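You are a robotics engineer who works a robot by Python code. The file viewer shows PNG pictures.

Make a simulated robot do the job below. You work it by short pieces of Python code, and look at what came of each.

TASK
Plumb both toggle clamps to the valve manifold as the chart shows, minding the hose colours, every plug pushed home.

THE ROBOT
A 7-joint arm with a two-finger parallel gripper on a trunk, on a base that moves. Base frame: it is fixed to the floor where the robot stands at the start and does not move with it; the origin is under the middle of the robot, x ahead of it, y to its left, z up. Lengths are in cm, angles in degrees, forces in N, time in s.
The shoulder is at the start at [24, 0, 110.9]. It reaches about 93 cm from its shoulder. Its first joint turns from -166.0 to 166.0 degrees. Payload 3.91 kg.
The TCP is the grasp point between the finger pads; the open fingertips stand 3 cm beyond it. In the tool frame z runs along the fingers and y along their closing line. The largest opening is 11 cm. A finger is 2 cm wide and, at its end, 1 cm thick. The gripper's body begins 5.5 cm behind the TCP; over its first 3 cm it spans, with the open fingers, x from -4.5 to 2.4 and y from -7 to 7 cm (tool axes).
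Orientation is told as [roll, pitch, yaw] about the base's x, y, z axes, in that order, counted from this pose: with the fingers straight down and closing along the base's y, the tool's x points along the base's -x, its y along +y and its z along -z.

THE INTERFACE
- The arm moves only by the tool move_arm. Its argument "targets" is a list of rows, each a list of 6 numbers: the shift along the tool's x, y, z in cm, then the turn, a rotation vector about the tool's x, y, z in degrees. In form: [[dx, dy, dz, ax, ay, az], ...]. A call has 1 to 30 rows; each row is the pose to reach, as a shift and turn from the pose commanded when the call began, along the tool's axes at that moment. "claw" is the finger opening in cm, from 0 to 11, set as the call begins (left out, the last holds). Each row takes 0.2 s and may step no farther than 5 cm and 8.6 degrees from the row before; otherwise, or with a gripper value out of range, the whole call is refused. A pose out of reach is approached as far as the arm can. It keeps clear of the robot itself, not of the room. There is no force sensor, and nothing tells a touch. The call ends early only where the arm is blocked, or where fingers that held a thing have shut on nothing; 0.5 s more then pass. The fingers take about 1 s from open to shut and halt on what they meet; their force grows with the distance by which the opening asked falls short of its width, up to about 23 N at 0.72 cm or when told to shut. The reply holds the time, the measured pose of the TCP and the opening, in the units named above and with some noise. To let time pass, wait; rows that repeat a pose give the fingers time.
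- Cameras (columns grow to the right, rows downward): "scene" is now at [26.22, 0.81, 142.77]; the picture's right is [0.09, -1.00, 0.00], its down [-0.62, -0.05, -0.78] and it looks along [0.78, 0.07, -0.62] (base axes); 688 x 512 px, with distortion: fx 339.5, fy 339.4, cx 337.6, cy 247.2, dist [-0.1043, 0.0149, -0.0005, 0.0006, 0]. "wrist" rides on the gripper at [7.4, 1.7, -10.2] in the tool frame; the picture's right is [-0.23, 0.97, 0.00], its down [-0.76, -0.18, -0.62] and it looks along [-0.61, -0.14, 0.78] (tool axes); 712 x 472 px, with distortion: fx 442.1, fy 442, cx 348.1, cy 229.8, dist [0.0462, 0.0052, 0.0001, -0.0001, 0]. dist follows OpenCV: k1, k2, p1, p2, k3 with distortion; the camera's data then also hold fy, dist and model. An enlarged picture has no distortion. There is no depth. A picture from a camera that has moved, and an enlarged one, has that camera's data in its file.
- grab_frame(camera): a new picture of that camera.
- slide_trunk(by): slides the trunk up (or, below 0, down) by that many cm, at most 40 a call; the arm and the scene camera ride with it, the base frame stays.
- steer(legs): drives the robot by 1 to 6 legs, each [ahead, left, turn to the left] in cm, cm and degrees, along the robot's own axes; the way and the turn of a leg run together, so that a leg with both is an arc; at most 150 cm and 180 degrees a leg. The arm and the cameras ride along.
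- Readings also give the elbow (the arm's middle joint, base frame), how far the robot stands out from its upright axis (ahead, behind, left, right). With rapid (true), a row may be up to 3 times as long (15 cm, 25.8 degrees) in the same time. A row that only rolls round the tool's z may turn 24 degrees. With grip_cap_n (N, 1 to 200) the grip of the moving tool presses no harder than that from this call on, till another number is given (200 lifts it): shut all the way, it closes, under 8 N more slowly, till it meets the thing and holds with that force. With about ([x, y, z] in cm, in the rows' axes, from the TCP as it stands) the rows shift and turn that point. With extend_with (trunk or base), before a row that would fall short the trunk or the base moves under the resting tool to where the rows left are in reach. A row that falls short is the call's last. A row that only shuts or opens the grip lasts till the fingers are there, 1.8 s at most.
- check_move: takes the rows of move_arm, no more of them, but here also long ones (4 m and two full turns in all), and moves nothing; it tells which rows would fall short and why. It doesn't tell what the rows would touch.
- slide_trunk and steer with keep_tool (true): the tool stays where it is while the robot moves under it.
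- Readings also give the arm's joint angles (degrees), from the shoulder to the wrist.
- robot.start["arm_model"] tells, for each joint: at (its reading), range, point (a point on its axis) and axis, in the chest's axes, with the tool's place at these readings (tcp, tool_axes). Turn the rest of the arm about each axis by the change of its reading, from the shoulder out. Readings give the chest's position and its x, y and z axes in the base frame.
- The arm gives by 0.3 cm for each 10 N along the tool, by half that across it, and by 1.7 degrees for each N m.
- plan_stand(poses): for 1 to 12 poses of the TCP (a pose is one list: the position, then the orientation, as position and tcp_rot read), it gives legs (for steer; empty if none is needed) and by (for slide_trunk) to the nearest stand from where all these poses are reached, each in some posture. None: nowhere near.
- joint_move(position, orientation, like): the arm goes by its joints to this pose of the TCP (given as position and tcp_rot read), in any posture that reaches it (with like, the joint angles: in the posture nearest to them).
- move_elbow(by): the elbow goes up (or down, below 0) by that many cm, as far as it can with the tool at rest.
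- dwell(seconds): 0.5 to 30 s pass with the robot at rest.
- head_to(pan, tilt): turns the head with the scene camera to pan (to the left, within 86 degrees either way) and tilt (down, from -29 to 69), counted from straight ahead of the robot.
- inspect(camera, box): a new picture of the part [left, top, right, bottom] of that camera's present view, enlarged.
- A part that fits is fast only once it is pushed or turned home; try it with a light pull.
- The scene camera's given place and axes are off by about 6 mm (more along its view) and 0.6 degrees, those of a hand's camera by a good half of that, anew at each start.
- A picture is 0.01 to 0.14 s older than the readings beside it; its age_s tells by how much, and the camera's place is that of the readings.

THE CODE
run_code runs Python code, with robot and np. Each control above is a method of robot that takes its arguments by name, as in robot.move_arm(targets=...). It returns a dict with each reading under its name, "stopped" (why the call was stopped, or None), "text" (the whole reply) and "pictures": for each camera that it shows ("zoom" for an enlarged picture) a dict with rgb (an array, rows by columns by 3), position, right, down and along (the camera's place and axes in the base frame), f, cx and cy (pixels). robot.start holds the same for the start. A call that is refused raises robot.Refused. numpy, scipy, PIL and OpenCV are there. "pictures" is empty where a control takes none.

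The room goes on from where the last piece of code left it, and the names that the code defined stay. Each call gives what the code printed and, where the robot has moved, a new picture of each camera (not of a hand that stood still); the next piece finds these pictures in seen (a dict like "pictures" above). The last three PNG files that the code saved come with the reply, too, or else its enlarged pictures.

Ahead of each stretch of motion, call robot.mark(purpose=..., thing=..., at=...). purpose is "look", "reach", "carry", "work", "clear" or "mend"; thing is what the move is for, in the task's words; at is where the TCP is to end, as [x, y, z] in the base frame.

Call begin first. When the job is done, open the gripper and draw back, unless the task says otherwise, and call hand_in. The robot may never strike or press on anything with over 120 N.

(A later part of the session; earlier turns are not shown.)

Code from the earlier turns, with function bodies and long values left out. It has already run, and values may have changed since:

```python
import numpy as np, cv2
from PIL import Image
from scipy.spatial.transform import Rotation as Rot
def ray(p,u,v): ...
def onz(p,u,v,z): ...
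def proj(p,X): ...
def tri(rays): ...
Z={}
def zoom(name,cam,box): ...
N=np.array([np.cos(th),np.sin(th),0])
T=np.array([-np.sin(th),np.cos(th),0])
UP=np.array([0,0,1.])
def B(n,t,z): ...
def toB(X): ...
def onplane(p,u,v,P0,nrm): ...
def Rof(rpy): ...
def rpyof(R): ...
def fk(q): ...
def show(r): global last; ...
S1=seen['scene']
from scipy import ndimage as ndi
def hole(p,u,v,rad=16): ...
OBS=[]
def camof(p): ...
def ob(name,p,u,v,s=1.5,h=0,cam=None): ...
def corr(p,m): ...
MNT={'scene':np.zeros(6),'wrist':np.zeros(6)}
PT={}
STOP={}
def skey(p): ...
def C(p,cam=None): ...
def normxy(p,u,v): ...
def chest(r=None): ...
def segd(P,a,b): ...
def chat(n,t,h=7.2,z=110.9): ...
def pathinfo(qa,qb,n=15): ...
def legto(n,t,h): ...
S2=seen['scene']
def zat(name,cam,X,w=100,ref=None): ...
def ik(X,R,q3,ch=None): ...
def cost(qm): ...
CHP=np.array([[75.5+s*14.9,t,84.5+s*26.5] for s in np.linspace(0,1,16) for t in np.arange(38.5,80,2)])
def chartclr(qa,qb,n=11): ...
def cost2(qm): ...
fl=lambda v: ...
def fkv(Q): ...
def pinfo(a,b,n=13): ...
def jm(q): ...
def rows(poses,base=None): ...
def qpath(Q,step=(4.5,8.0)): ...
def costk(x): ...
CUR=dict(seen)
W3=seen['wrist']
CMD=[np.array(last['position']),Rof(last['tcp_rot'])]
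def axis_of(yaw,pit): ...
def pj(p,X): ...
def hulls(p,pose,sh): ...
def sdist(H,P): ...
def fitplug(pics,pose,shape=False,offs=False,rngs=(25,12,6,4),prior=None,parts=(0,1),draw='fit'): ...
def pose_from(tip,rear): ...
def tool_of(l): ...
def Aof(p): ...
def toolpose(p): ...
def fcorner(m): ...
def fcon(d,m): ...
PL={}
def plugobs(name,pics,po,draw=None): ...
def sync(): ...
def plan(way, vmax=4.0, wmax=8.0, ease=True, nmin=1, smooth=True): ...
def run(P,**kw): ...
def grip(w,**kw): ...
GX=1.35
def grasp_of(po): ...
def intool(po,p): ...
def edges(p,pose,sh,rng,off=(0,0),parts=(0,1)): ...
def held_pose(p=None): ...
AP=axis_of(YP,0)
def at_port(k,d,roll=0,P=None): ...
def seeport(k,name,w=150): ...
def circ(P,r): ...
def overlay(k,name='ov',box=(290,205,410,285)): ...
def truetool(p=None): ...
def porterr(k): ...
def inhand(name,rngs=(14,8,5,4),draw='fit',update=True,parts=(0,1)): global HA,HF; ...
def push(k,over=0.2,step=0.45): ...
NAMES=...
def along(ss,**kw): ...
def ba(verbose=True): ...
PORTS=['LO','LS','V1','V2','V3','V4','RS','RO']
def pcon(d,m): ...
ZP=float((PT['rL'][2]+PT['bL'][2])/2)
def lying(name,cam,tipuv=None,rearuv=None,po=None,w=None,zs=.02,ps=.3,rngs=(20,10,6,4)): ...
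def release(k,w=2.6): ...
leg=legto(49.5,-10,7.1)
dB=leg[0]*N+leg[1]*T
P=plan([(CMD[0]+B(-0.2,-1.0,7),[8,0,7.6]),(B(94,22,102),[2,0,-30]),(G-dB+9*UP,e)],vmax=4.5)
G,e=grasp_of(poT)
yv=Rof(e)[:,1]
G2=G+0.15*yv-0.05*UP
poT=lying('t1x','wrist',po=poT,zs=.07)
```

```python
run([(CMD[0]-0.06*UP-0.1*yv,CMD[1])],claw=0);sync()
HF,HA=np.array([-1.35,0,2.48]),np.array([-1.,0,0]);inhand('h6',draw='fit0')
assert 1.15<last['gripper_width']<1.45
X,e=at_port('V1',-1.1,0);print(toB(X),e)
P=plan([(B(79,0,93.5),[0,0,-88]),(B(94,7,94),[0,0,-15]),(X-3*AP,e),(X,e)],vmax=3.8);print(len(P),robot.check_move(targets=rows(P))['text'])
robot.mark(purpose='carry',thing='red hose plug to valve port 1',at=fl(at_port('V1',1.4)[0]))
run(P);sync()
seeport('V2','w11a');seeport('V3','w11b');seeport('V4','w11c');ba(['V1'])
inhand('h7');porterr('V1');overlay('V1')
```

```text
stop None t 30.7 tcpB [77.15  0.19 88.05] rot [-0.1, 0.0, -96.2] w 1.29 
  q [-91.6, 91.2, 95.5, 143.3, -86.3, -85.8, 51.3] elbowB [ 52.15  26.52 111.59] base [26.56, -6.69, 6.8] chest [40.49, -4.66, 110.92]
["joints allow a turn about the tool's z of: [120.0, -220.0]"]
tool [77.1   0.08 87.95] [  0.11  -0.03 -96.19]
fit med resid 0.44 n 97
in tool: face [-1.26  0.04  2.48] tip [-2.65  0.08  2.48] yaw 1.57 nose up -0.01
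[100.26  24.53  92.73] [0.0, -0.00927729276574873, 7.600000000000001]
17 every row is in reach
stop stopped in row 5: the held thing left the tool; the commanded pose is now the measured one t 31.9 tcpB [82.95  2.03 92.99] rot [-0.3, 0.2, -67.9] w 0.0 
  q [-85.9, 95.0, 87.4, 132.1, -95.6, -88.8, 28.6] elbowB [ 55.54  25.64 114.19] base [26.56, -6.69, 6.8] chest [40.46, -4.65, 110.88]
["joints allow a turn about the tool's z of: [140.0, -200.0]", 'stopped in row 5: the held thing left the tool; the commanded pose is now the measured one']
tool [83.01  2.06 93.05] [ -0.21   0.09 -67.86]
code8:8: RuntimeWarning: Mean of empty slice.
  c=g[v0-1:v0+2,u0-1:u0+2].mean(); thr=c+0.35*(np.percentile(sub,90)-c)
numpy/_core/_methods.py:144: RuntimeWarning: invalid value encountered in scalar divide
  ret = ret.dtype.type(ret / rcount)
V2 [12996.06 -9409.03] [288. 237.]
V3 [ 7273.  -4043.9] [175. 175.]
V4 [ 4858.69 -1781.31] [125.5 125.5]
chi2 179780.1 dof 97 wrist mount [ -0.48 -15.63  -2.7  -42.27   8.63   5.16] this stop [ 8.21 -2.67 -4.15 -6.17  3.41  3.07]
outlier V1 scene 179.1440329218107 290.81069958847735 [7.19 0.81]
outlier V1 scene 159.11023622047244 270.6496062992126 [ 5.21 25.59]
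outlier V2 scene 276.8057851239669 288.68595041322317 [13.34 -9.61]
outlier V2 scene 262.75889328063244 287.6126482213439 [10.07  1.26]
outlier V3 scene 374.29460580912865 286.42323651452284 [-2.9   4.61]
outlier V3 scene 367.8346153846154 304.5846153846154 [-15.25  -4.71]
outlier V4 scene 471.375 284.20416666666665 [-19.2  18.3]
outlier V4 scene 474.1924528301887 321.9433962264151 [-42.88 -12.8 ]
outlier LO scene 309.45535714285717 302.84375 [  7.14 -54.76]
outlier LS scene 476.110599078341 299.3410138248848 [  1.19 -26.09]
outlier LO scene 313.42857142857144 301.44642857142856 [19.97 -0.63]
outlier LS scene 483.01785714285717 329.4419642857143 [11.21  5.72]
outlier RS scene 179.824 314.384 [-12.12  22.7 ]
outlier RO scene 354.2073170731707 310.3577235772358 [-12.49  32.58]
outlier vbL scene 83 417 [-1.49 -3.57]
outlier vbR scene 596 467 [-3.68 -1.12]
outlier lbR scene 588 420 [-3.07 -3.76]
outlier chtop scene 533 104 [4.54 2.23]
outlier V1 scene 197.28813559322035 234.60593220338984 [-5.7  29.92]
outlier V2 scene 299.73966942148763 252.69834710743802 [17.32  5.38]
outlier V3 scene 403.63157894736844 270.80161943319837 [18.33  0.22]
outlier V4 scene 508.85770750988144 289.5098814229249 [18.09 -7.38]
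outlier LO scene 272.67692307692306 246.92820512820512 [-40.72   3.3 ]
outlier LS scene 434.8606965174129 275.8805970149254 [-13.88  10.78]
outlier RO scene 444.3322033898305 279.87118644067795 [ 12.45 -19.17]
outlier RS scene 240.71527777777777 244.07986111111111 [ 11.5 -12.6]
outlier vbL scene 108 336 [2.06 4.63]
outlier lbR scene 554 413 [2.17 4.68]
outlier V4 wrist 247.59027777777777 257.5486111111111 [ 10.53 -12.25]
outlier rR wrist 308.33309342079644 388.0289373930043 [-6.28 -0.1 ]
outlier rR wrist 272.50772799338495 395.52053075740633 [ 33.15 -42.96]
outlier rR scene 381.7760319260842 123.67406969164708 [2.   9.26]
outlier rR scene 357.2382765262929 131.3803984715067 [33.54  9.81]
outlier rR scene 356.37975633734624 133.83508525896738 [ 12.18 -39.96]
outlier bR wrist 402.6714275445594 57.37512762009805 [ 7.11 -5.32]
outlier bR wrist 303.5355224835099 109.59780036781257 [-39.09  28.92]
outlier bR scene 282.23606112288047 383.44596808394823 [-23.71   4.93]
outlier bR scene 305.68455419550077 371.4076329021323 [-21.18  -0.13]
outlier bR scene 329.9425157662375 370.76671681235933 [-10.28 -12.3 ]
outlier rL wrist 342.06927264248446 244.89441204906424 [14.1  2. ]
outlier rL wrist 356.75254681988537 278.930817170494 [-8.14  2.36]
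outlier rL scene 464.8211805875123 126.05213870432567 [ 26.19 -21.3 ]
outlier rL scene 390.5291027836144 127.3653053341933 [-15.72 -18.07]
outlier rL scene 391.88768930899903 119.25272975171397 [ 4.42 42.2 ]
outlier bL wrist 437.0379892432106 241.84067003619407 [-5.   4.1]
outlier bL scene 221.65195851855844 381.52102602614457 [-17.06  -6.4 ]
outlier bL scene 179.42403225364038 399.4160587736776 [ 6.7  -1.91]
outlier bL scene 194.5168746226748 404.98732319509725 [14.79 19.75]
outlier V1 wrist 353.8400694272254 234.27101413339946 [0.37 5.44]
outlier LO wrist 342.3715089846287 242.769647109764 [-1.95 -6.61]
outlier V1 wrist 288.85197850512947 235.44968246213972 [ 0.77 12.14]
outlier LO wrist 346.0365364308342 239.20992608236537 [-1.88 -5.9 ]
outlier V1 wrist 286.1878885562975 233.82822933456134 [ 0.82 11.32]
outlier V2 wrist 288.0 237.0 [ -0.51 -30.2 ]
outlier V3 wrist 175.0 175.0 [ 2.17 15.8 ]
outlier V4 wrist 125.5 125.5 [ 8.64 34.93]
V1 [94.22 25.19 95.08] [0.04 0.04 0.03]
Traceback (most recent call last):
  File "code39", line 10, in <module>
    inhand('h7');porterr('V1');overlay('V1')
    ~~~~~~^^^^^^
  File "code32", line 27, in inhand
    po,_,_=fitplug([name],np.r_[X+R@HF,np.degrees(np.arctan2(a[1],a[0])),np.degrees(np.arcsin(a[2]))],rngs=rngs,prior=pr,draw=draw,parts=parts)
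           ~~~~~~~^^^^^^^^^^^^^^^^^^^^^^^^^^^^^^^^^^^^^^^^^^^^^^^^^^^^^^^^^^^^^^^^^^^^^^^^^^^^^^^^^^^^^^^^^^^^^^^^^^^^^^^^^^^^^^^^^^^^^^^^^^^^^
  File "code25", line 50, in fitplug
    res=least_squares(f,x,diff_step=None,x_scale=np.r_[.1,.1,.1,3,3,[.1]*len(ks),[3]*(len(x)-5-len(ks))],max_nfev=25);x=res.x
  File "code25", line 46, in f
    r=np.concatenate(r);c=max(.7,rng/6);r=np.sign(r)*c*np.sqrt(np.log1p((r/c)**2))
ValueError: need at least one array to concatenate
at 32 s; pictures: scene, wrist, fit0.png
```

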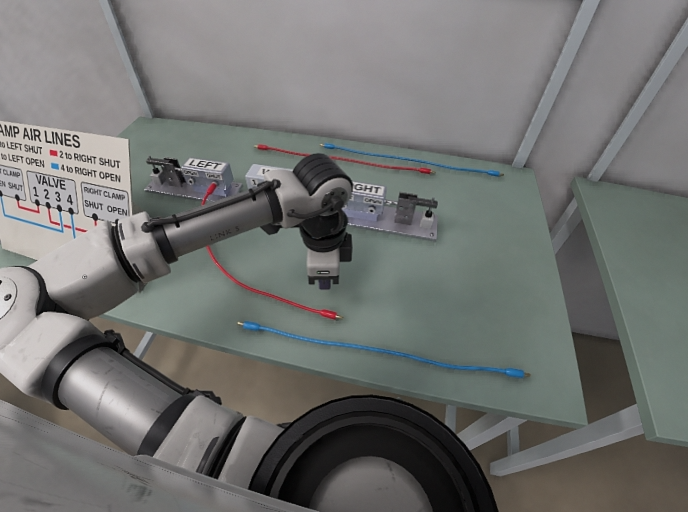

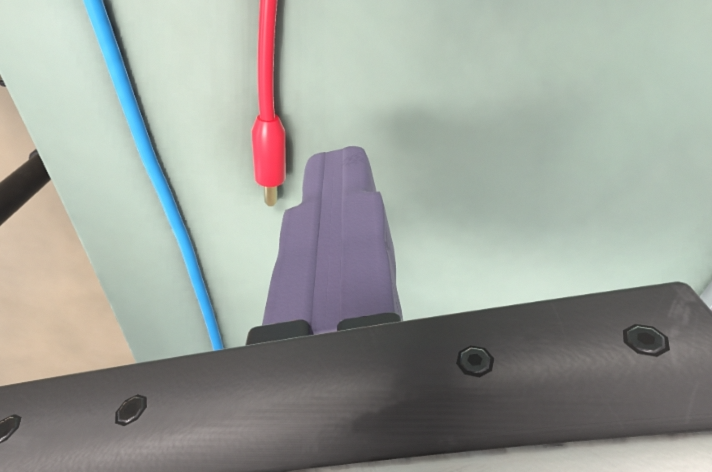

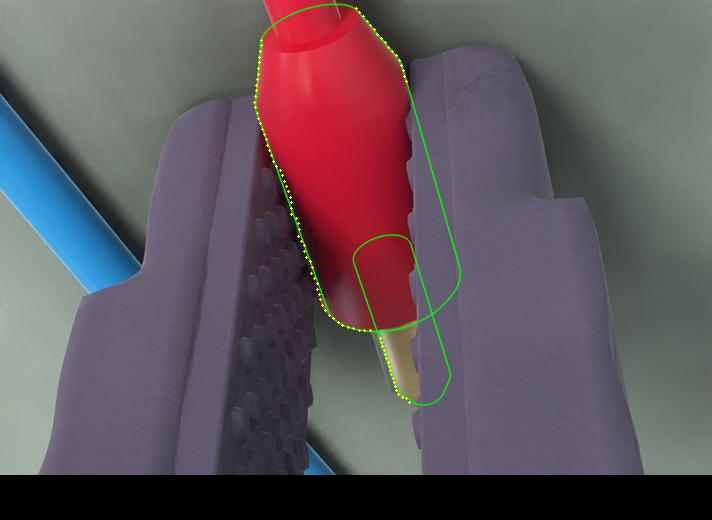

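```python
OBS[:]=OBS[:-3];STOP.clear();MNT['scene']=np.zeros(6);MNT['wrist']=np.zeros(6)
for k in {o[0] for o in OBS}: PT.pop(k,None)
ba(PORTS+['rL','bL'])
def run(P,**kw):
    r=robot.move_arm(targets=rows(P),**kw);show(r);CMD[:]=list(P[-1])
    if r['stopped']: sync();raise RuntimeError(r['stopped'])
    extra=[l for l in r['text'].split('\n') if l.split(':')[0] not in robot.start and not l.startswith('joints allow')]
    if extra: print(extra)
    return r
def seeport(k,name,w=150):
    uv=proj(C(CUR['wrist']),PT[k])
    if not(15<uv[0]<697 and 15<uv[1]<372-uv[0]*0.155): print(k,'not in view');return
    p=zat(name,'wrist',PT[k],w);uv=pj(C(p),PT[k]);r=0.36*p['f']/((PT[k]-p['position'])@p['along'])
    g=ndi.gaussian_filter(p['rgb'].astype(float).mean(2),r*.35);yy,xx=np.mgrid[:g.shape[0],:g.shape[1]]
    g[np.hypot(xx-uv[0],yy-uv[1])>1.0*r]=999;v,u=np.unravel_index(g.argmin(),g.shape)
    gg=p['rgb'].astype(float).mean(2);rad=int(2.6*r);y0,x0=max(v-rad,0),max(u-rad,0);sub=gg[y0:v+rad+1,x0:u+rad+1]
    c=gg[v,u];lab,_=ndi.label(sub<c+.35*(np.percentile(sub,90)-c));area=(lab==lab[v-y0,u-x0]).sum()
    ratio=area/cv2.contourArea(pj(C(p),circ(PT[k],.36)).astype(np.float32))
    if not .85<ratio<1.3: print(k,'rejected, area ratio',ratio);return
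    ob(k,p,u,v,h=rad,cam='wrist');print(k,uv,np.array(OBS[-1][3:5]),round(ratio,2));return p
sync();poT=lying('t2w','wrist',(271,205),(267,119),zs=.05);G,e=grasp_of(poT);print(toB(G),e)
zoom('all2','scene',[170,160,400,345]);Image.fromarray(Z['all2']['rgb']).save('s.png')
zoom('ff','wrist',[265,125,415,225]);Image.fromarray(Z['ff']['rgb']).save('s2.png')
```

```text
chi2 28.9 dof 91 wrist mount [ 0.23 -0.45  0.21  0.08 -0.03  0.15] this stop None
V1 [104.01  24.63  90.25] [0.05 0.04 0.09]
V2 [104.04  21.03  90.25] [0.04 0.04 0.09]
V3 [104.06  17.43  90.25] [0.05 0.04 0.09]
V4 [104.08  13.82  90.25] [0.05 0.04 0.09]
LO [103.91  41.43  90.26] [0.06 0.05 0.1 ]
LS [103.94  35.02  90.25] [0.06 0.05 0.09]
RS [104.13   3.41  90.25] [0.06 0.05 0.1 ]
RO [104.17  -3.    90.26] [0.07 0.05 0.1 ]
rL [83.49 10.84 85.45] [0.04 0.04 0.1 ]
bL [73.98 14.5  85.45] [0.05 0.05 0.09]
tool [83.01  2.06 93.05] [ -0.21   0.09 -67.86]
fit med resid 0.2 n 171
plug face [79.69 -1.07 85.45] yaw,pitch [-85.83   0.1 ]
[79.76  0.28 87.9 ] [0, 0, -85.83189599470907]
at 32 s; pictures: fit.png, s.png, s2.png
```

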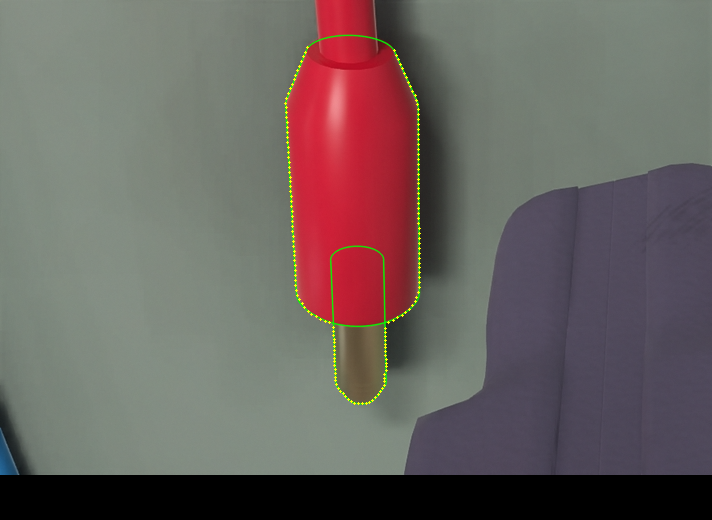

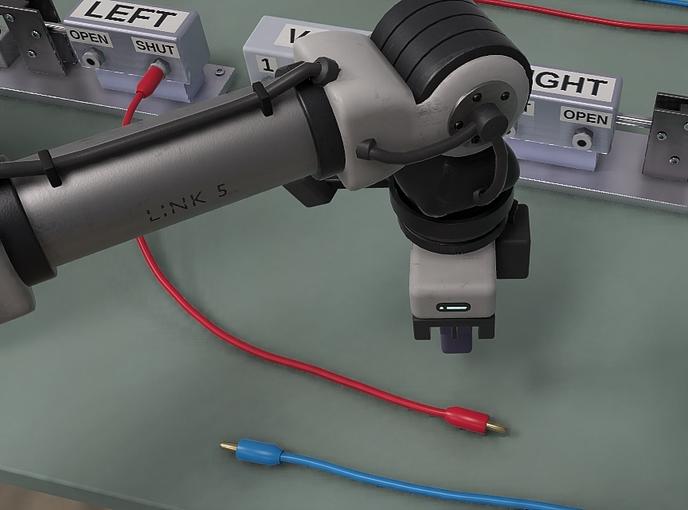

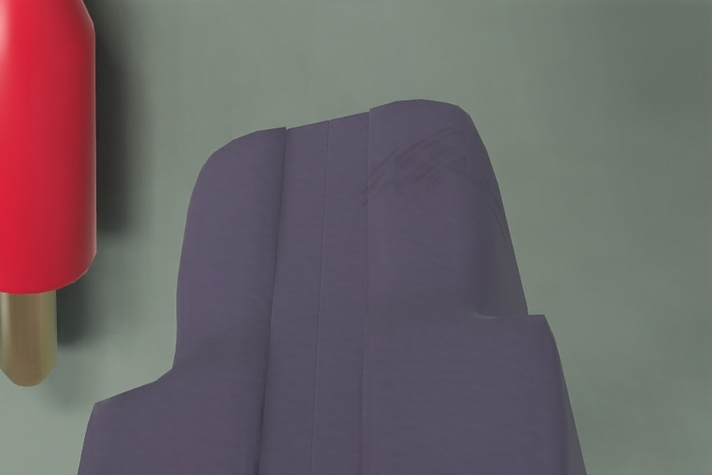

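```python
GZ=2.35;G,e=grasp_of(poT)
robot.mark(purpose='mend',thing='free plug of the first red hose',at=fl(G))
run(plan([(G+4.5*UP,e),(G,e)],vmax=1.6,wmax=5),claw=3.0);sync()
poT=lying('t2x','wrist',po=poT,zs=.07);F,a=intool(poT,'t2x')
def close_on(F,name):
    global HF,HA
    d=CMD[1]@np.clip(F-[-GX,0,GZ],-.3,.3)
    run([(CMD[0]+d,CMD[1])]*2,claw=0);sync()
    HF,HA=np.array([-GX,0,GZ]),np.array([-1.,0,0]);inhand(name,draw='fit0')
    assert 1.15<last['gripper_width']<1.45
assert np.abs(F-[-GX,0,GZ]).max()<.45
close_on(F,'h8')
```

```text
stop None t 33.8 tcpB [79.86  0.31 87.99] rot [-0.1, 0.1, -86.0] w 3.0 
  q [-87.7, 91.4, 94.9, 138.8, -87.3, -85.9, 41.8] elbowB [ 54.74  26.24 111.21] base [26.55, -6.69, 6.8] chest [40.37, -4.69, 110.79]
tool [79.84  0.24 88.  ] [ -0.07   0.   -85.89]
fit med resid 0.11 n 168
plug face [79.71 -1.05 85.49] yaw,pitch [-85.91   0.03]
in tool: face [-1.3  -0.06  2.51] tip [-2.69 -0.06  2.51] yaw -0.02 nose up 0.04
stop None t 34.5 tcpB [79.85  0.31 87.98] rot [0.0, 0.0, -86.0] w 1.29 
  q [-87.8, 91.3, 94.9, 138.8, -87.2, -85.8, 41.8] elbowB [ 54.76  26.03 111.29] base [26.56, -6.69, 6.8] chest [40.36, -4.7, 110.83]
tool [79.83  0.25 88.  ] [  0.05  -0.06 -85.91]
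fit med resid 0.27 n 100
in tool: face [-1.31 -0.03  2.53] tip [-2.7  -0.04  2.52] yaw -0.06 nose up 0.66
at 34 s; pictures: scene, wrist, fit.png, fit0.png
```

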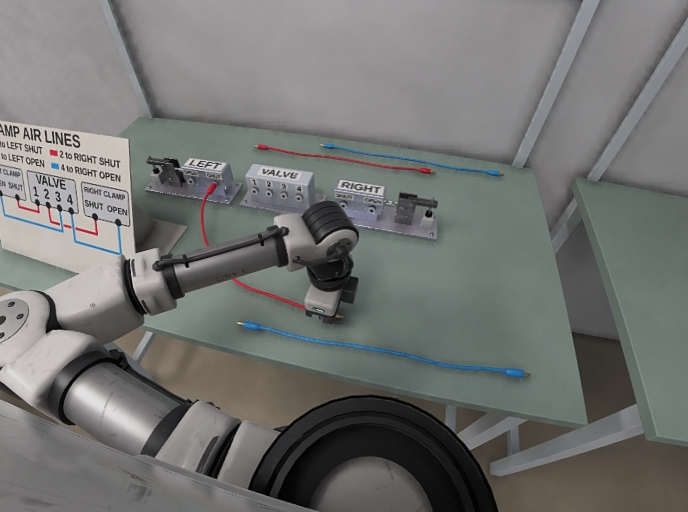

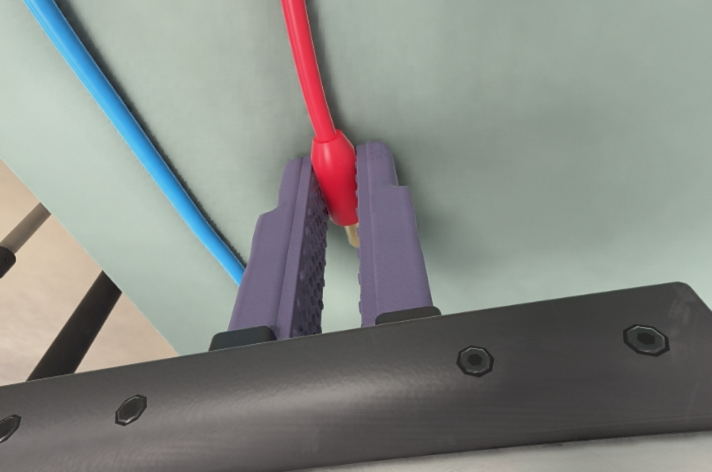

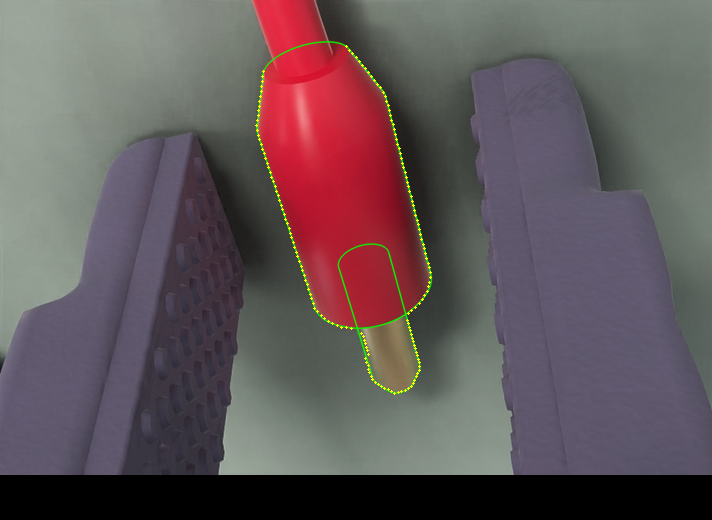

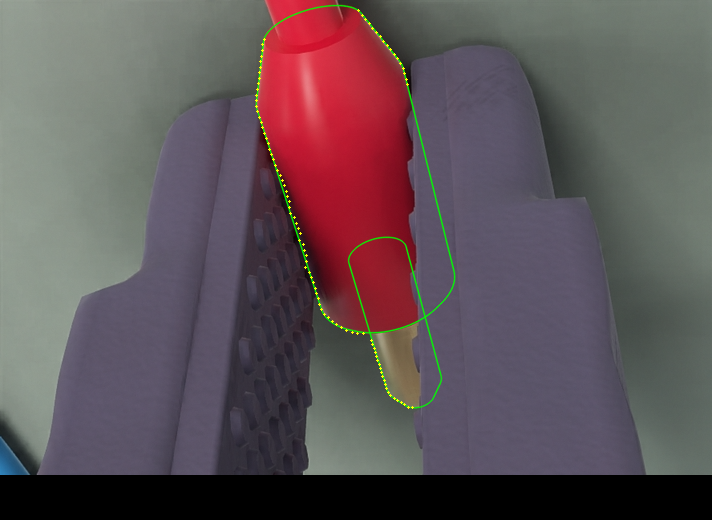

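```python
GZ=2.53
robot.mark(purpose='carry',thing='red hose plug to valve port 1',at=fl(at_port('V1',1.4)[0]))
run(plan([(CMD[0]+B(0,0.3,2),[0,0,-86]),(CMD[0]+B(1.5,2,4),[0,0,-80])],vmax=1.3,wmax=3));sync()
inhand('h9')
```

```text
stop None t 35.9 tcpB [81.19  2.35 91.7 ] rot [-0.1, 0.0, -79.8] w 1.23 
  q [-88.9, 93.3, 88.9, 135.3, -93.2, -88.5, 40.4] elbowB [ 53.83  25.88 112.82] base [26.56, -6.69, 6.8] chest [40.38, -4.69, 110.82]
tool [81.18  2.25 91.58] [ -0.24  -0.15 -79.79]
fit med resid 0.23 n 99
in tool: face [-1.35 -0.03  2.58] tip [-2.74 -0.03  2.56] yaw 0.17 nose up 0.82
at 36 s; pictures: scene, wrist, fit.png
```

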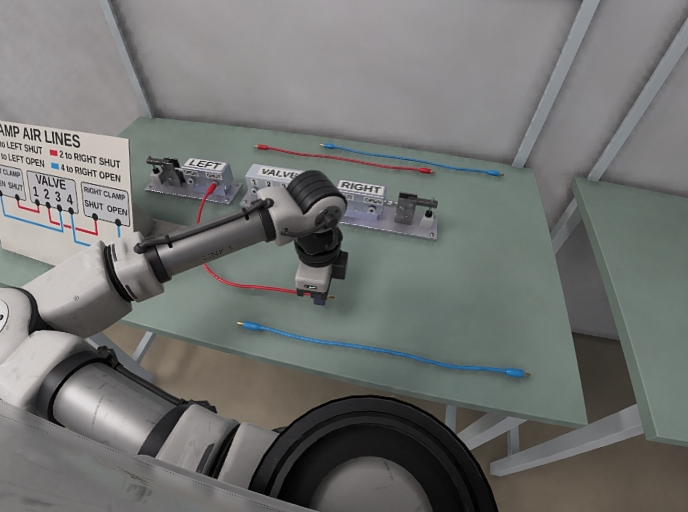

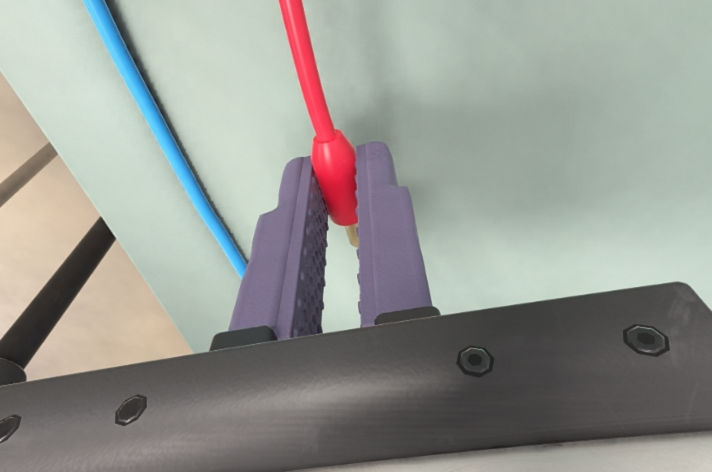

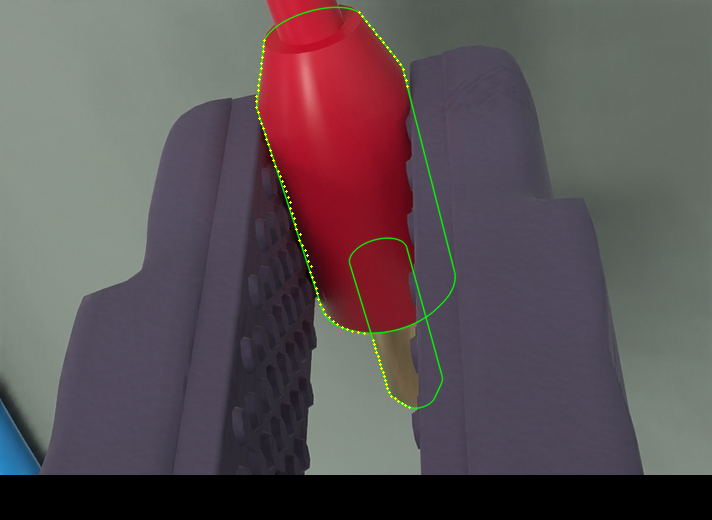

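```python
HA=np.array([-1.,0,0]);HF=np.array([-1.33,0,2.55])
X,e=at_port('V1',-1.1,0);print(toB(X),e)
P=plan([(B(94,8,93.5),[0,0,-15]),(X-3*AP,e),(X,e)],vmax=3.0,wmax=7);print(len(P),robot.check_move(targets=rows(P))['text'])
run(P);sync()
seeport('V2','w11a');seeport('V3','w11b');seeport('V4','w11c');ba(['V1'])
inhand('h10');porterr('V1');overlay('V1')
```

```text
[100.19  24.6   92.8 ] [0.0, 0.0, 7.600000000000001]
16 every row is in reach
stop None t 39.5 tcpB [100.26  24.54  93.06] rot [0.4, -0.3, 7.2] w 1.23 
  q [-72.2, 94.5, 91.8, 75.8, -94.4, -89.1, -3.8] elbowB [ 64.09  23.14 113.47] base [26.56, -6.69, 6.8] chest [40.38, -4.69, 110.84]
tool [100.26  24.49  92.95] [ 0.46 -0.31  7.29]
V2 rejected, area ratio 0.6311081633135978
V3 [351.65 238.73] [335.69 252.44] 0.98
V4 [352.81 237.42] [338.74 250.71] 0.97
chi2 34.8 dof 95 wrist mount [ 0.26 -0.46  0.17  0.04 -0.1   0.13] this stop [ 0.08 -0.07  0.02  0.03  0.03  0.01]
V1 [104.    24.61  90.31] [0.05 0.04 0.09]
fit med resid 0.43 n 100
in tool: face [-1.31 -0.02  2.52] tip [-2.7  -0.03  2.51] yaw -0.31 nose up 0.54
port-tip (along,left,up) [ 1.06  0.02 -0.07] axis yaw,pitch [-0.62  0.82]
at 40 s; pictures: scene, wrist, fit.png, ov.png
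```

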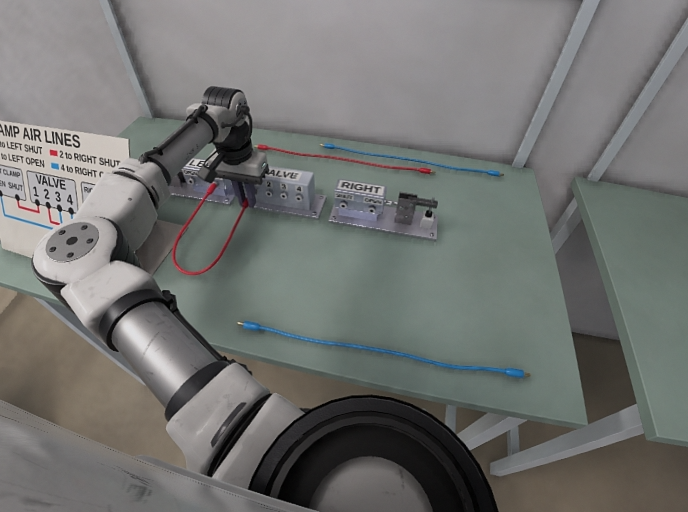

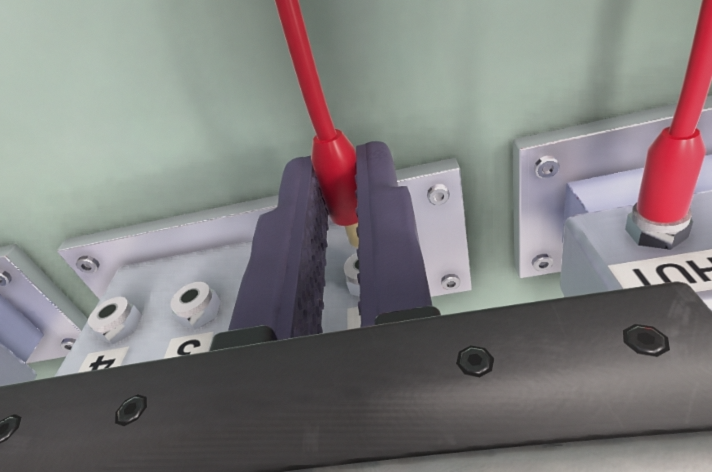

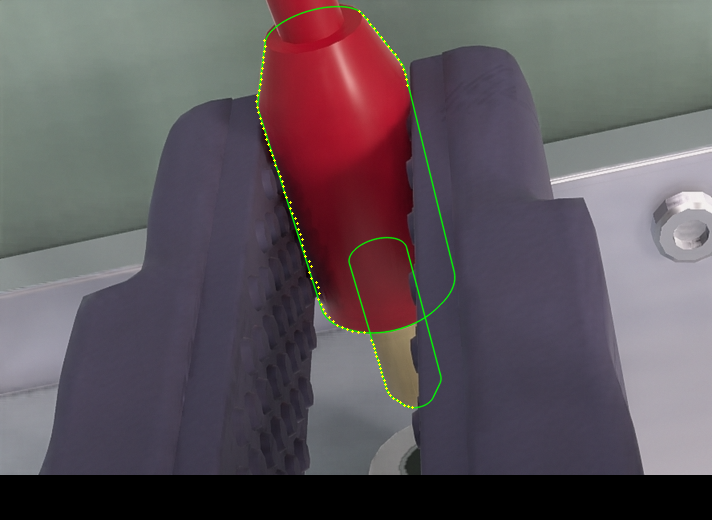

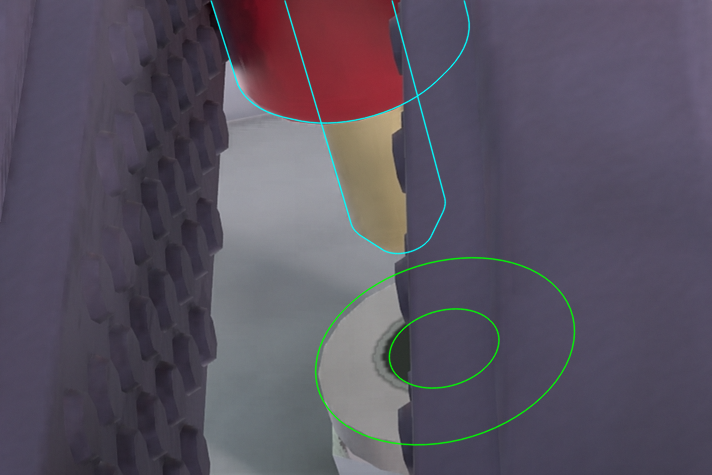

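```python
push('V1',over=0.78)
seeport('V3','w12b');seeport('V4','w12c');ba(False)
inhand('h11',parts=(0,),draw=None);porterr('V1');overlay('V1')
```

```text
port-tip (along,left,up) [ 1.06  0.02 -0.07] axis yaw,pitch [-0.62  0.82]
cmd [103.49  24.53  92.87]
stop None t 41.5 tcpB [102.87  24.68  92.81] rot [-0.1, 1.0, 7.3] w 1.23 
  q [-66.5, 93.7, 91.7, 67.2, -94.3, -90.9, -1.0] elbowB [ 66.94  21.83 113.18] base [26.54, -6.67, 6.9] chest [40.41, -4.72, 110.85]
tool [102.79  24.57  92.8 ] [-0.14  0.91  7.28]
V3 [353.62 237.12] [345.66 232.94] 0.97
V4 [328.79 236.33] [319.69 232.49] 0.97
chi2 35.7 dof 99 wrist mount [ 0.27 -0.45  0.17  0.05 -0.1   0.13] this stop [ 0.03  0.02  0.02 -0.01  0.02 -0.  ]
fit med resid 0.43 n 79
in tool: face [-1.29  0.    2.49] tip [-2.68  0.01  2.49] yaw 0.26 nose up 0.22
port-tip (along,left,up) [-1.48  0.01  0.05] axis yaw,pitch [-0.04 -0.68]
at 42 s; pictures: scene, wrist, ov.png
```

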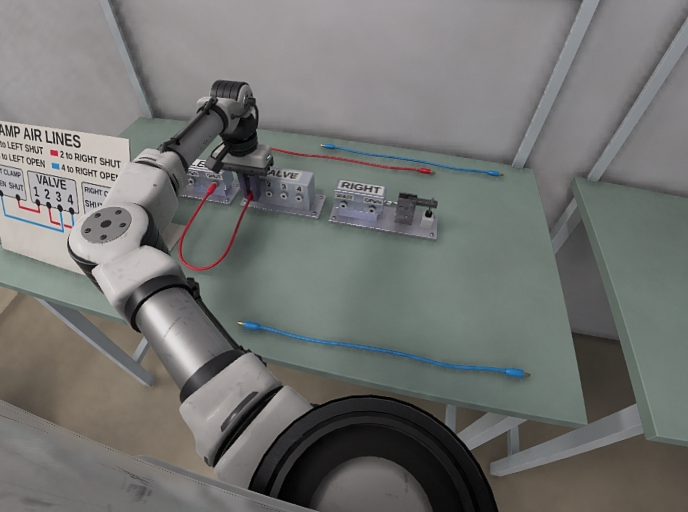

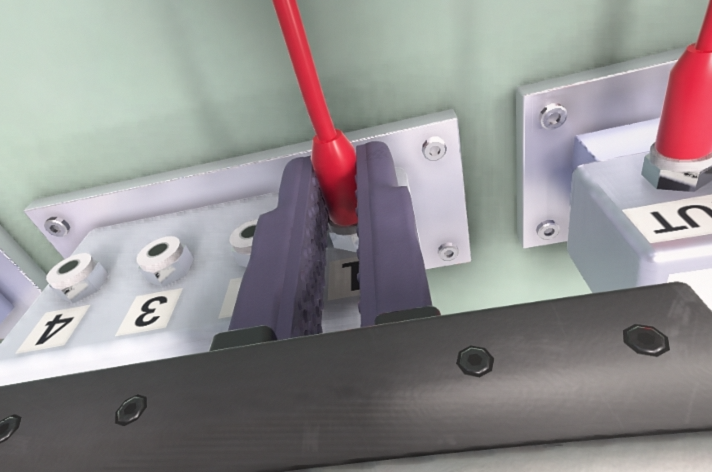

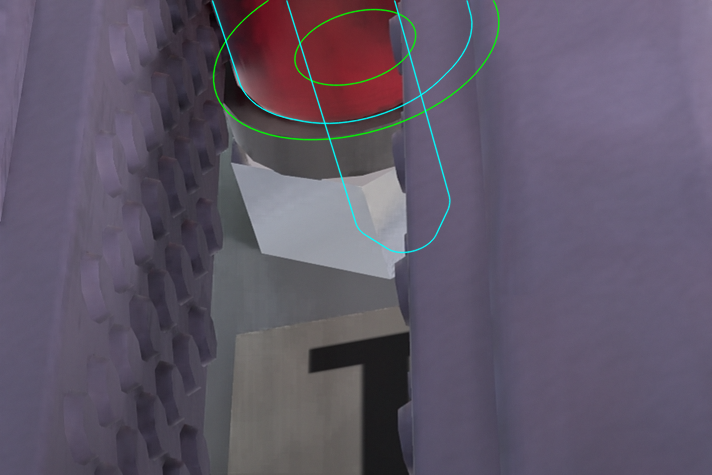

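```python
def tug(k,nb,tag,d=0.9):
    robot.mark(purpose='work',thing='light pull on the plug in '+NAMES[k],at=fl(CMD[0]-0.15*AP))
    along([-0.55*d,-d])
    for n in nb: seeport(n,tag+n)
    ba(False);inhand(tag+'h',parts=(0,),draw=None);dd=porterr(k);overlay(k);return -dd@AP
print(tug('V1',['V3','V4'],'w13'))
PL['bL'][:3]=PT['bL']+0.6*axis_of(PL['bL'][3],0);PL['bL'][4]=0;ZP=float(PT['bL'][2]);print(toB(PL['bL'][:3]))
poB=lying('bl13','scene',po=PL['bL'],zs=.05)
# extent of the hand camera's housing in the tool frame
Xt,Rt=toolpose(W3)
for uv in [(600,122),(556,58),(516,187),(465,122)]:
    for y in (0,1.7,3.4):
        print(uv,Rt.T@(onplane(C('g3'),*uv,Xt+Rt@[0,y,0],Rt[:,1])-Xt),end=' ')
    print()
```

```text
stop None t 42.4 tcpB [102.83  24.65  92.77] rot [0.2, -0.1, 7.6] w 1.23 
  q [-67.8, 94.2, 92.2, 69.4, -94.5, -89.2, -2.0] elbowB [ 66.65  22.07 113.5 ] base [26.59, -6.65, 6.9] chest [40.61, -4.72, 110.86]
tool [102.75  24.67  92.7 ] [ 0.28 -0.24  7.39]
V3 [349.58 236.9 ] [361.65 226.47] 0.96
V4 [301.66 238.09] [313.53 227.25] 0.96
chi2 38.8 dof 103 wrist mount [ 0.26 -0.45  0.19  0.07 -0.08  0.14] this stop [-0.06  0.06 -0.01 -0.02 -0.02 -0.02]
fit med resid 0.39 n 78
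in tool: face [-1.32 -0.01  2.54] tip [-2.71 -0.    2.55] yaw 0.23 nose up -0.45
port-tip (along,left,up) [-1.5   0.01  0.08] axis yaw,pitch [ 0.03 -0.19]
1.5045619753946091
[73.94 15.09 85.48]
fit med resid 0.21 n 174
plug face [73.95 15.11 85.45] yaw,pitch [99.31 -0.11]
(600, 122) [ 9.49 -0.   -9.54] (600, 122) [  9.84   1.7  -11.55] (600, 122) [ 10.19   3.4  -13.56] 
(556, 58) [  8.24   0.   -11.93] (556, 58) [  8.67   1.7  -13.79] (556, 58) [  9.1    3.4  -15.65] 
(516, 187) [ 6.87  0.   -5.85] (516, 187) [ 7.38  1.7  -8.09] (516, 187) [  7.89   3.4  -10.32] 
(465, 122) [ 5.43 -0.   -8.55] (465, 122) [  6.03   1.7  -10.62] (465, 122) [  6.63   3.4  -12.69]
at 42 s; pictures: scene, wrist, ov.png, fit.png
```

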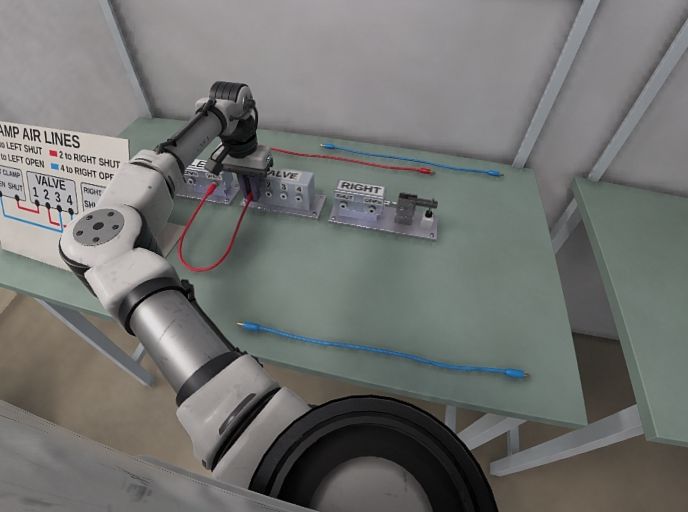

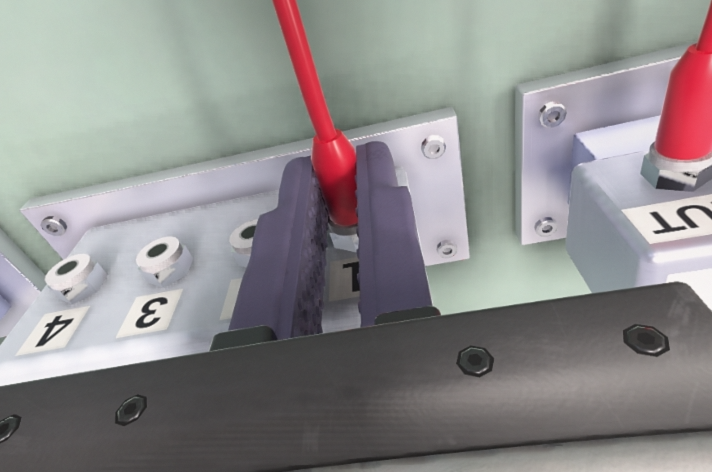

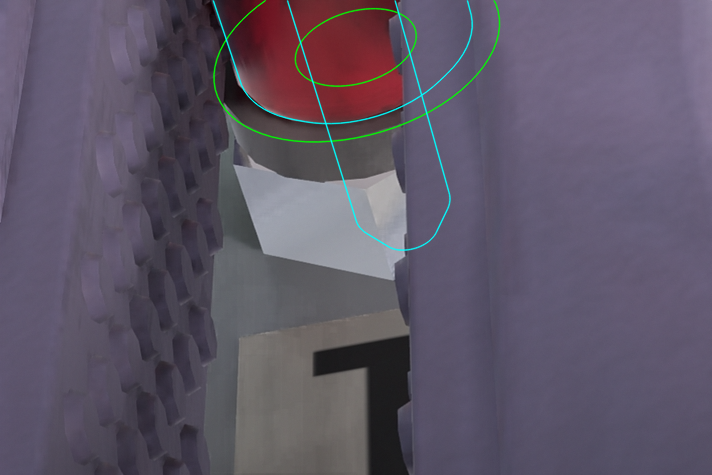

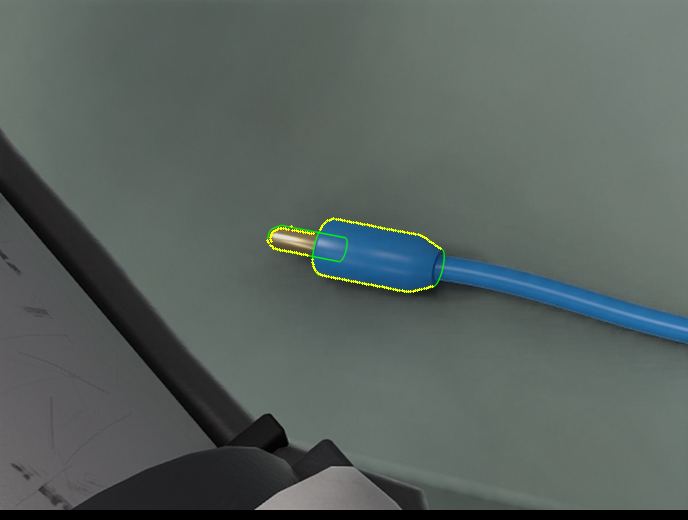

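```python
GX=1.42;GZ=2.55
poB[2]=ZP;G,e=grasp_of(poB)
release('V1',3.0)
P=plan([(CMD[0]+B(-0.3,0,6.5),[0,0,7.6]),(B(93,20,99),[0,0,40]),(G+6*UP,e),(G+0.1*UP,e)],vmax=4.2);t=robot.check_move(targets=rows(P))['text'];print(len(P),t)
assert t.startswith('every')
robot.mark(purpose='reach',thing='left plug of the front blue hose',at=fl(G))
run(P);sync()
poB=lying('b14','wrist',po=poB,zs=.07);F,a=intool(poB,'b14')
```

```text
stop None t 43.2 tcpB [102.51  24.65  92.97] rot [0.2, -0.1, 7.6] w 2.97 
  q [-68.1, 94.4, 92.1, 69.7, -94.6, -89.3, -2.1] elbowB [ 66.37  22.1  113.45] base [26.55, -6.66, 6.9] chest [40.52, -4.58, 110.82]
15 every row is in reach
stop None t 46.6 tcpB [74.06 13.52 88.29] rot [0.0, 0.1, 99.3] w 2.97 
  q [-110.4, 100.0, 97.8, 135.5, -91.5, -77.4, -116.4] elbowB [ 40.63  24.94 116.67] base [26.56, -6.66, 6.9] chest [40.51, -4.59, 110.83]
tool [74.03 13.52 88.38] [-0.02 -0.09 99.16]
fit med resid 0.23 n 167
plug face [73.88 15.27 85.46] yaw,pitch [99.46 -0.03]
in tool: face [-1.75  0.09  2.92] tip [-3.14  0.1   2.92] yaw 0.3 nose up -0.12
at 47 s; pictures: scene, wrist, fit.png
```

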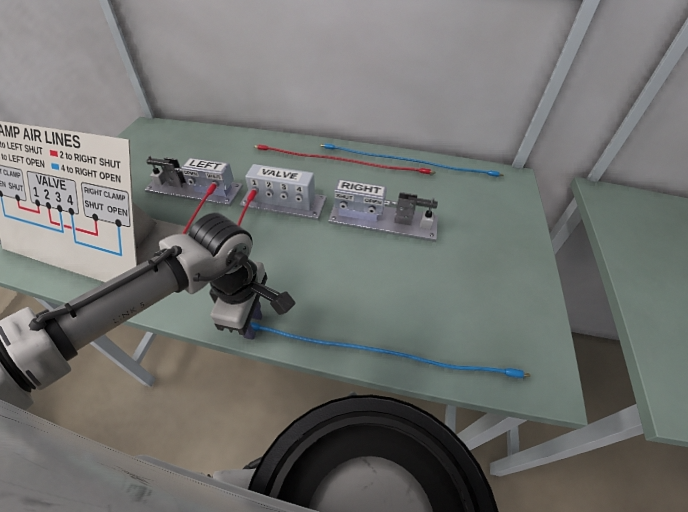

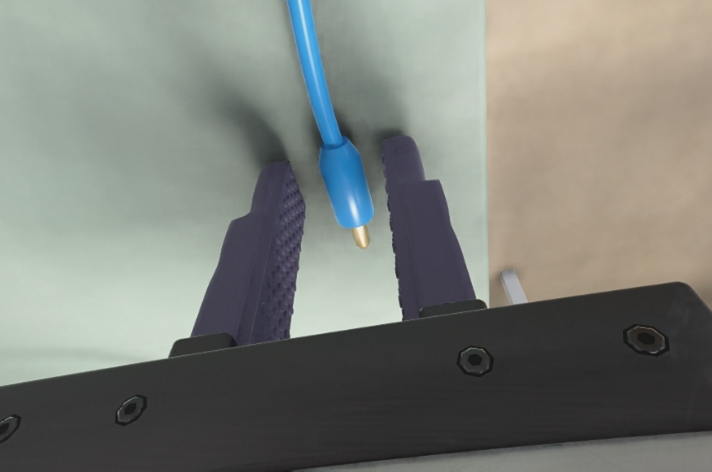

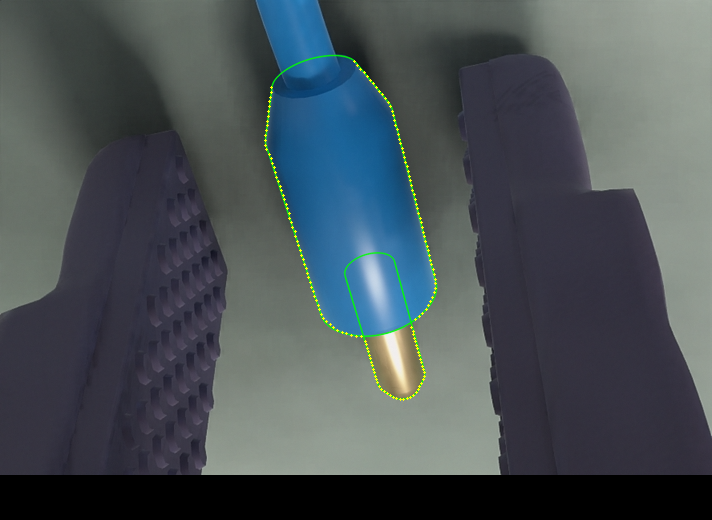

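```python
def close_on(F,a,name):
    global HF,HA
    d=F-[-GX,0,GZ];assert np.abs(d).max()<1.2
    R=CMD[1]@Rot.from_rotvec([0,0,-np.arctan2(a[1],-a[0])]).as_matrix()
    if np.abs(d).max()>0.13: run([(CMD[0]+CMD[1]@d,R)])
    grip(0);sync()
    HF,HA=np.array([-GX,0,GZ]),np.array([-1.,0,0]);inhand(name,draw='fit0')
    assert 1.15<last['gripper_width']<1.45
close_on(F,a,'h14')
for r in (15,20,25):
  for d in (-1.1,2.2):
    X,e=at_port('LO',d,r);R=Rof(e);q,c,pts=ik(X,R,95)
    cam=toB(np.array([X+R@v for v in ([10.2,3.6,-12],[9,3.6,-14.5],[8,3.6,-8])]));body=toB(np.array([X+R@v for v in ([-4.5,-7,-5.5],[2.4,7,-5.5],[2.4,7,-12])]))
    print(r,d,q.round(),round(c,2),'elbow',pts[3].round(),'wrist',pts[5],'forearm-chart',min(segd(p,pts[3],pts[5]) for p in CHP).round(1),'cam-chart',np.linalg.norm(cam[:,None]-CHP[None],axis=2).min().round(1),body[0])
```

```text
stop None t 47.2 tcpB [73.79 13.92 88.08] rot [0.0, 0.0, 99.7] w 2.97 
  q [-110.9, 99.7, 98.4, 135.1, -90.9, -77.2, -116.1] elbowB [ 40.35  24.71 116.45] base [26.56, -6.66, 6.9] chest [40.5, -4.59, 110.83]
stop None t 48.0 tcpB [73.79 13.92 88.08] rot [0.0, 0.0, 99.7] w 1.26 
  q [-110.9, 99.7, 98.4, 135.2, -90.9, -77.2, -116.1] elbowB [ 40.32  24.96 116.6 ] base [26.56, -6.66, 6.9] chest [40.5, -4.59, 110.83]
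tool [73.8  13.98 87.91] [-0.13 -0.14 99.68]
fit med resid 0.27 n 99
in tool: face [-1.33 -0.01  2.53] tip [-2.72  0.    2.52] yaw 0.35 nose up 0.38
15 -1.1 [-68.  94.  95.  52. -82. -85.  15.] 0.0 elbow [ 67.  22. 113.] wrist [100.28  35.43 112.55] forearm-chart 6.7 cam-chart 2.3 [104.69  32.59  96.22]
15 2.2 [-59.  93.  95.  38. -82. -85.  20.] 0.0 elbow [ 71.  19. 113.] wrist [103.58  35.45 112.55] forearm-chart 8.8 cam-chart 5.2 [107.99  32.61  96.22]
20 -1.1 [-69.  94.  95.  57. -76. -84.  10.] 0.0 elbow [ 66.  23. 113.] wrist [100.3   33.51 111.94] forearm-chart 7.8 cam-chart 2.5 [104.7   32.11  95.43]
20 2.2 [-62.  93.  95.  45. -76. -84.  14.] 0.0 elbow [ 70.  20. 112.] wrist [103.6   33.53 111.94] forearm-chart 9.6 cam-chart 5.4 [108.    32.13  95.43]
25 -1.1 [-70.  93.  95.  62. -70. -84.   6.] 0.0 elbow [ 65.  23. 113.] wrist [100.31  31.65 111.17] forearm-chart 9.1 cam-chart 2.7 [104.7   31.69  94.6 ]
25 2.2 [-63.  93.  95.  51. -71. -84.  10.] 0.0 elbow [ 69.  21. 112.] wrist [103.61  31.68 111.17] forearm-chart 10.5 cam-chart 5.4 [108.    31.72  94.6 ]
at 48 s; pictures: scene, wrist, fit0.png
```

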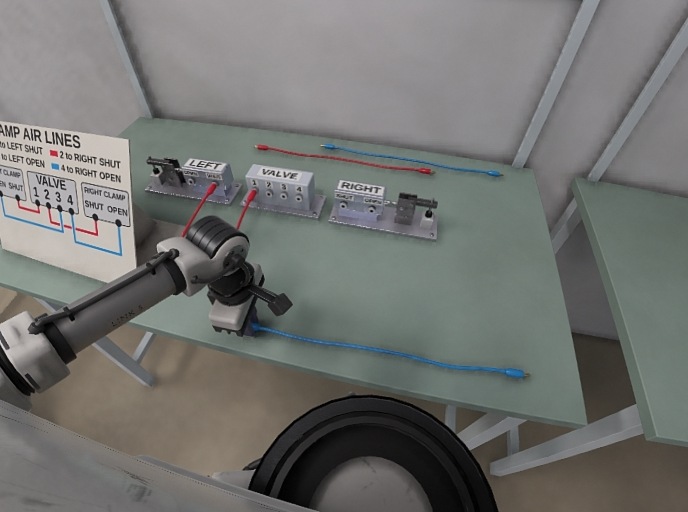

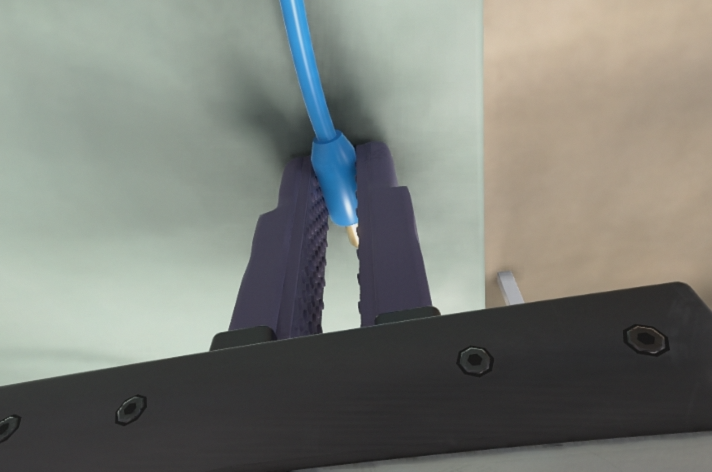

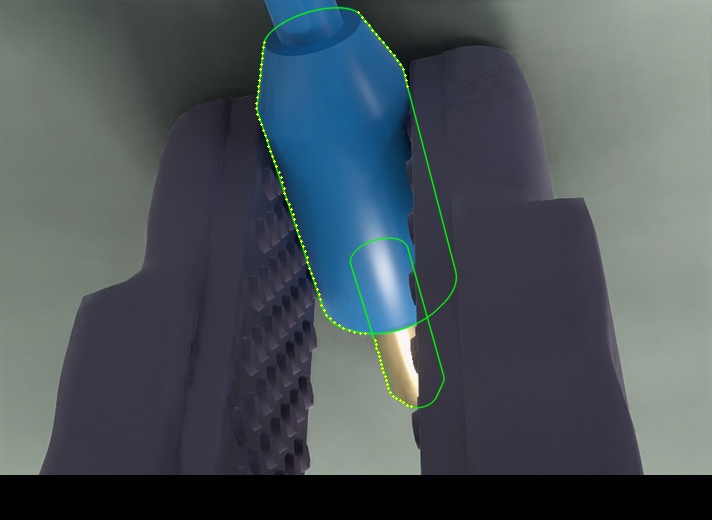

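```python
def crop(p,box,k=6,g=0.7):
    im=p['rgb'][box[1]:box[3],box[0]:box[2]];im=(255*(im/255.)**g).astype(np.uint8);return cv2.resize(im,None,fx=k,fy=k,interpolation=cv2.INTER_CUBIC)
Image.fromarray(np.hstack([crop(S1,(175,135,255,315),4),crop(S2,(80,145,170,325),4)])).save('s.png')
zoom('ch14','scene',[95,125,235,280]);Image.fromarray(Z['ch14']['rgb']).save('s2.png')
```

```text
at 48 s; pictures: s.png, s2.png
```

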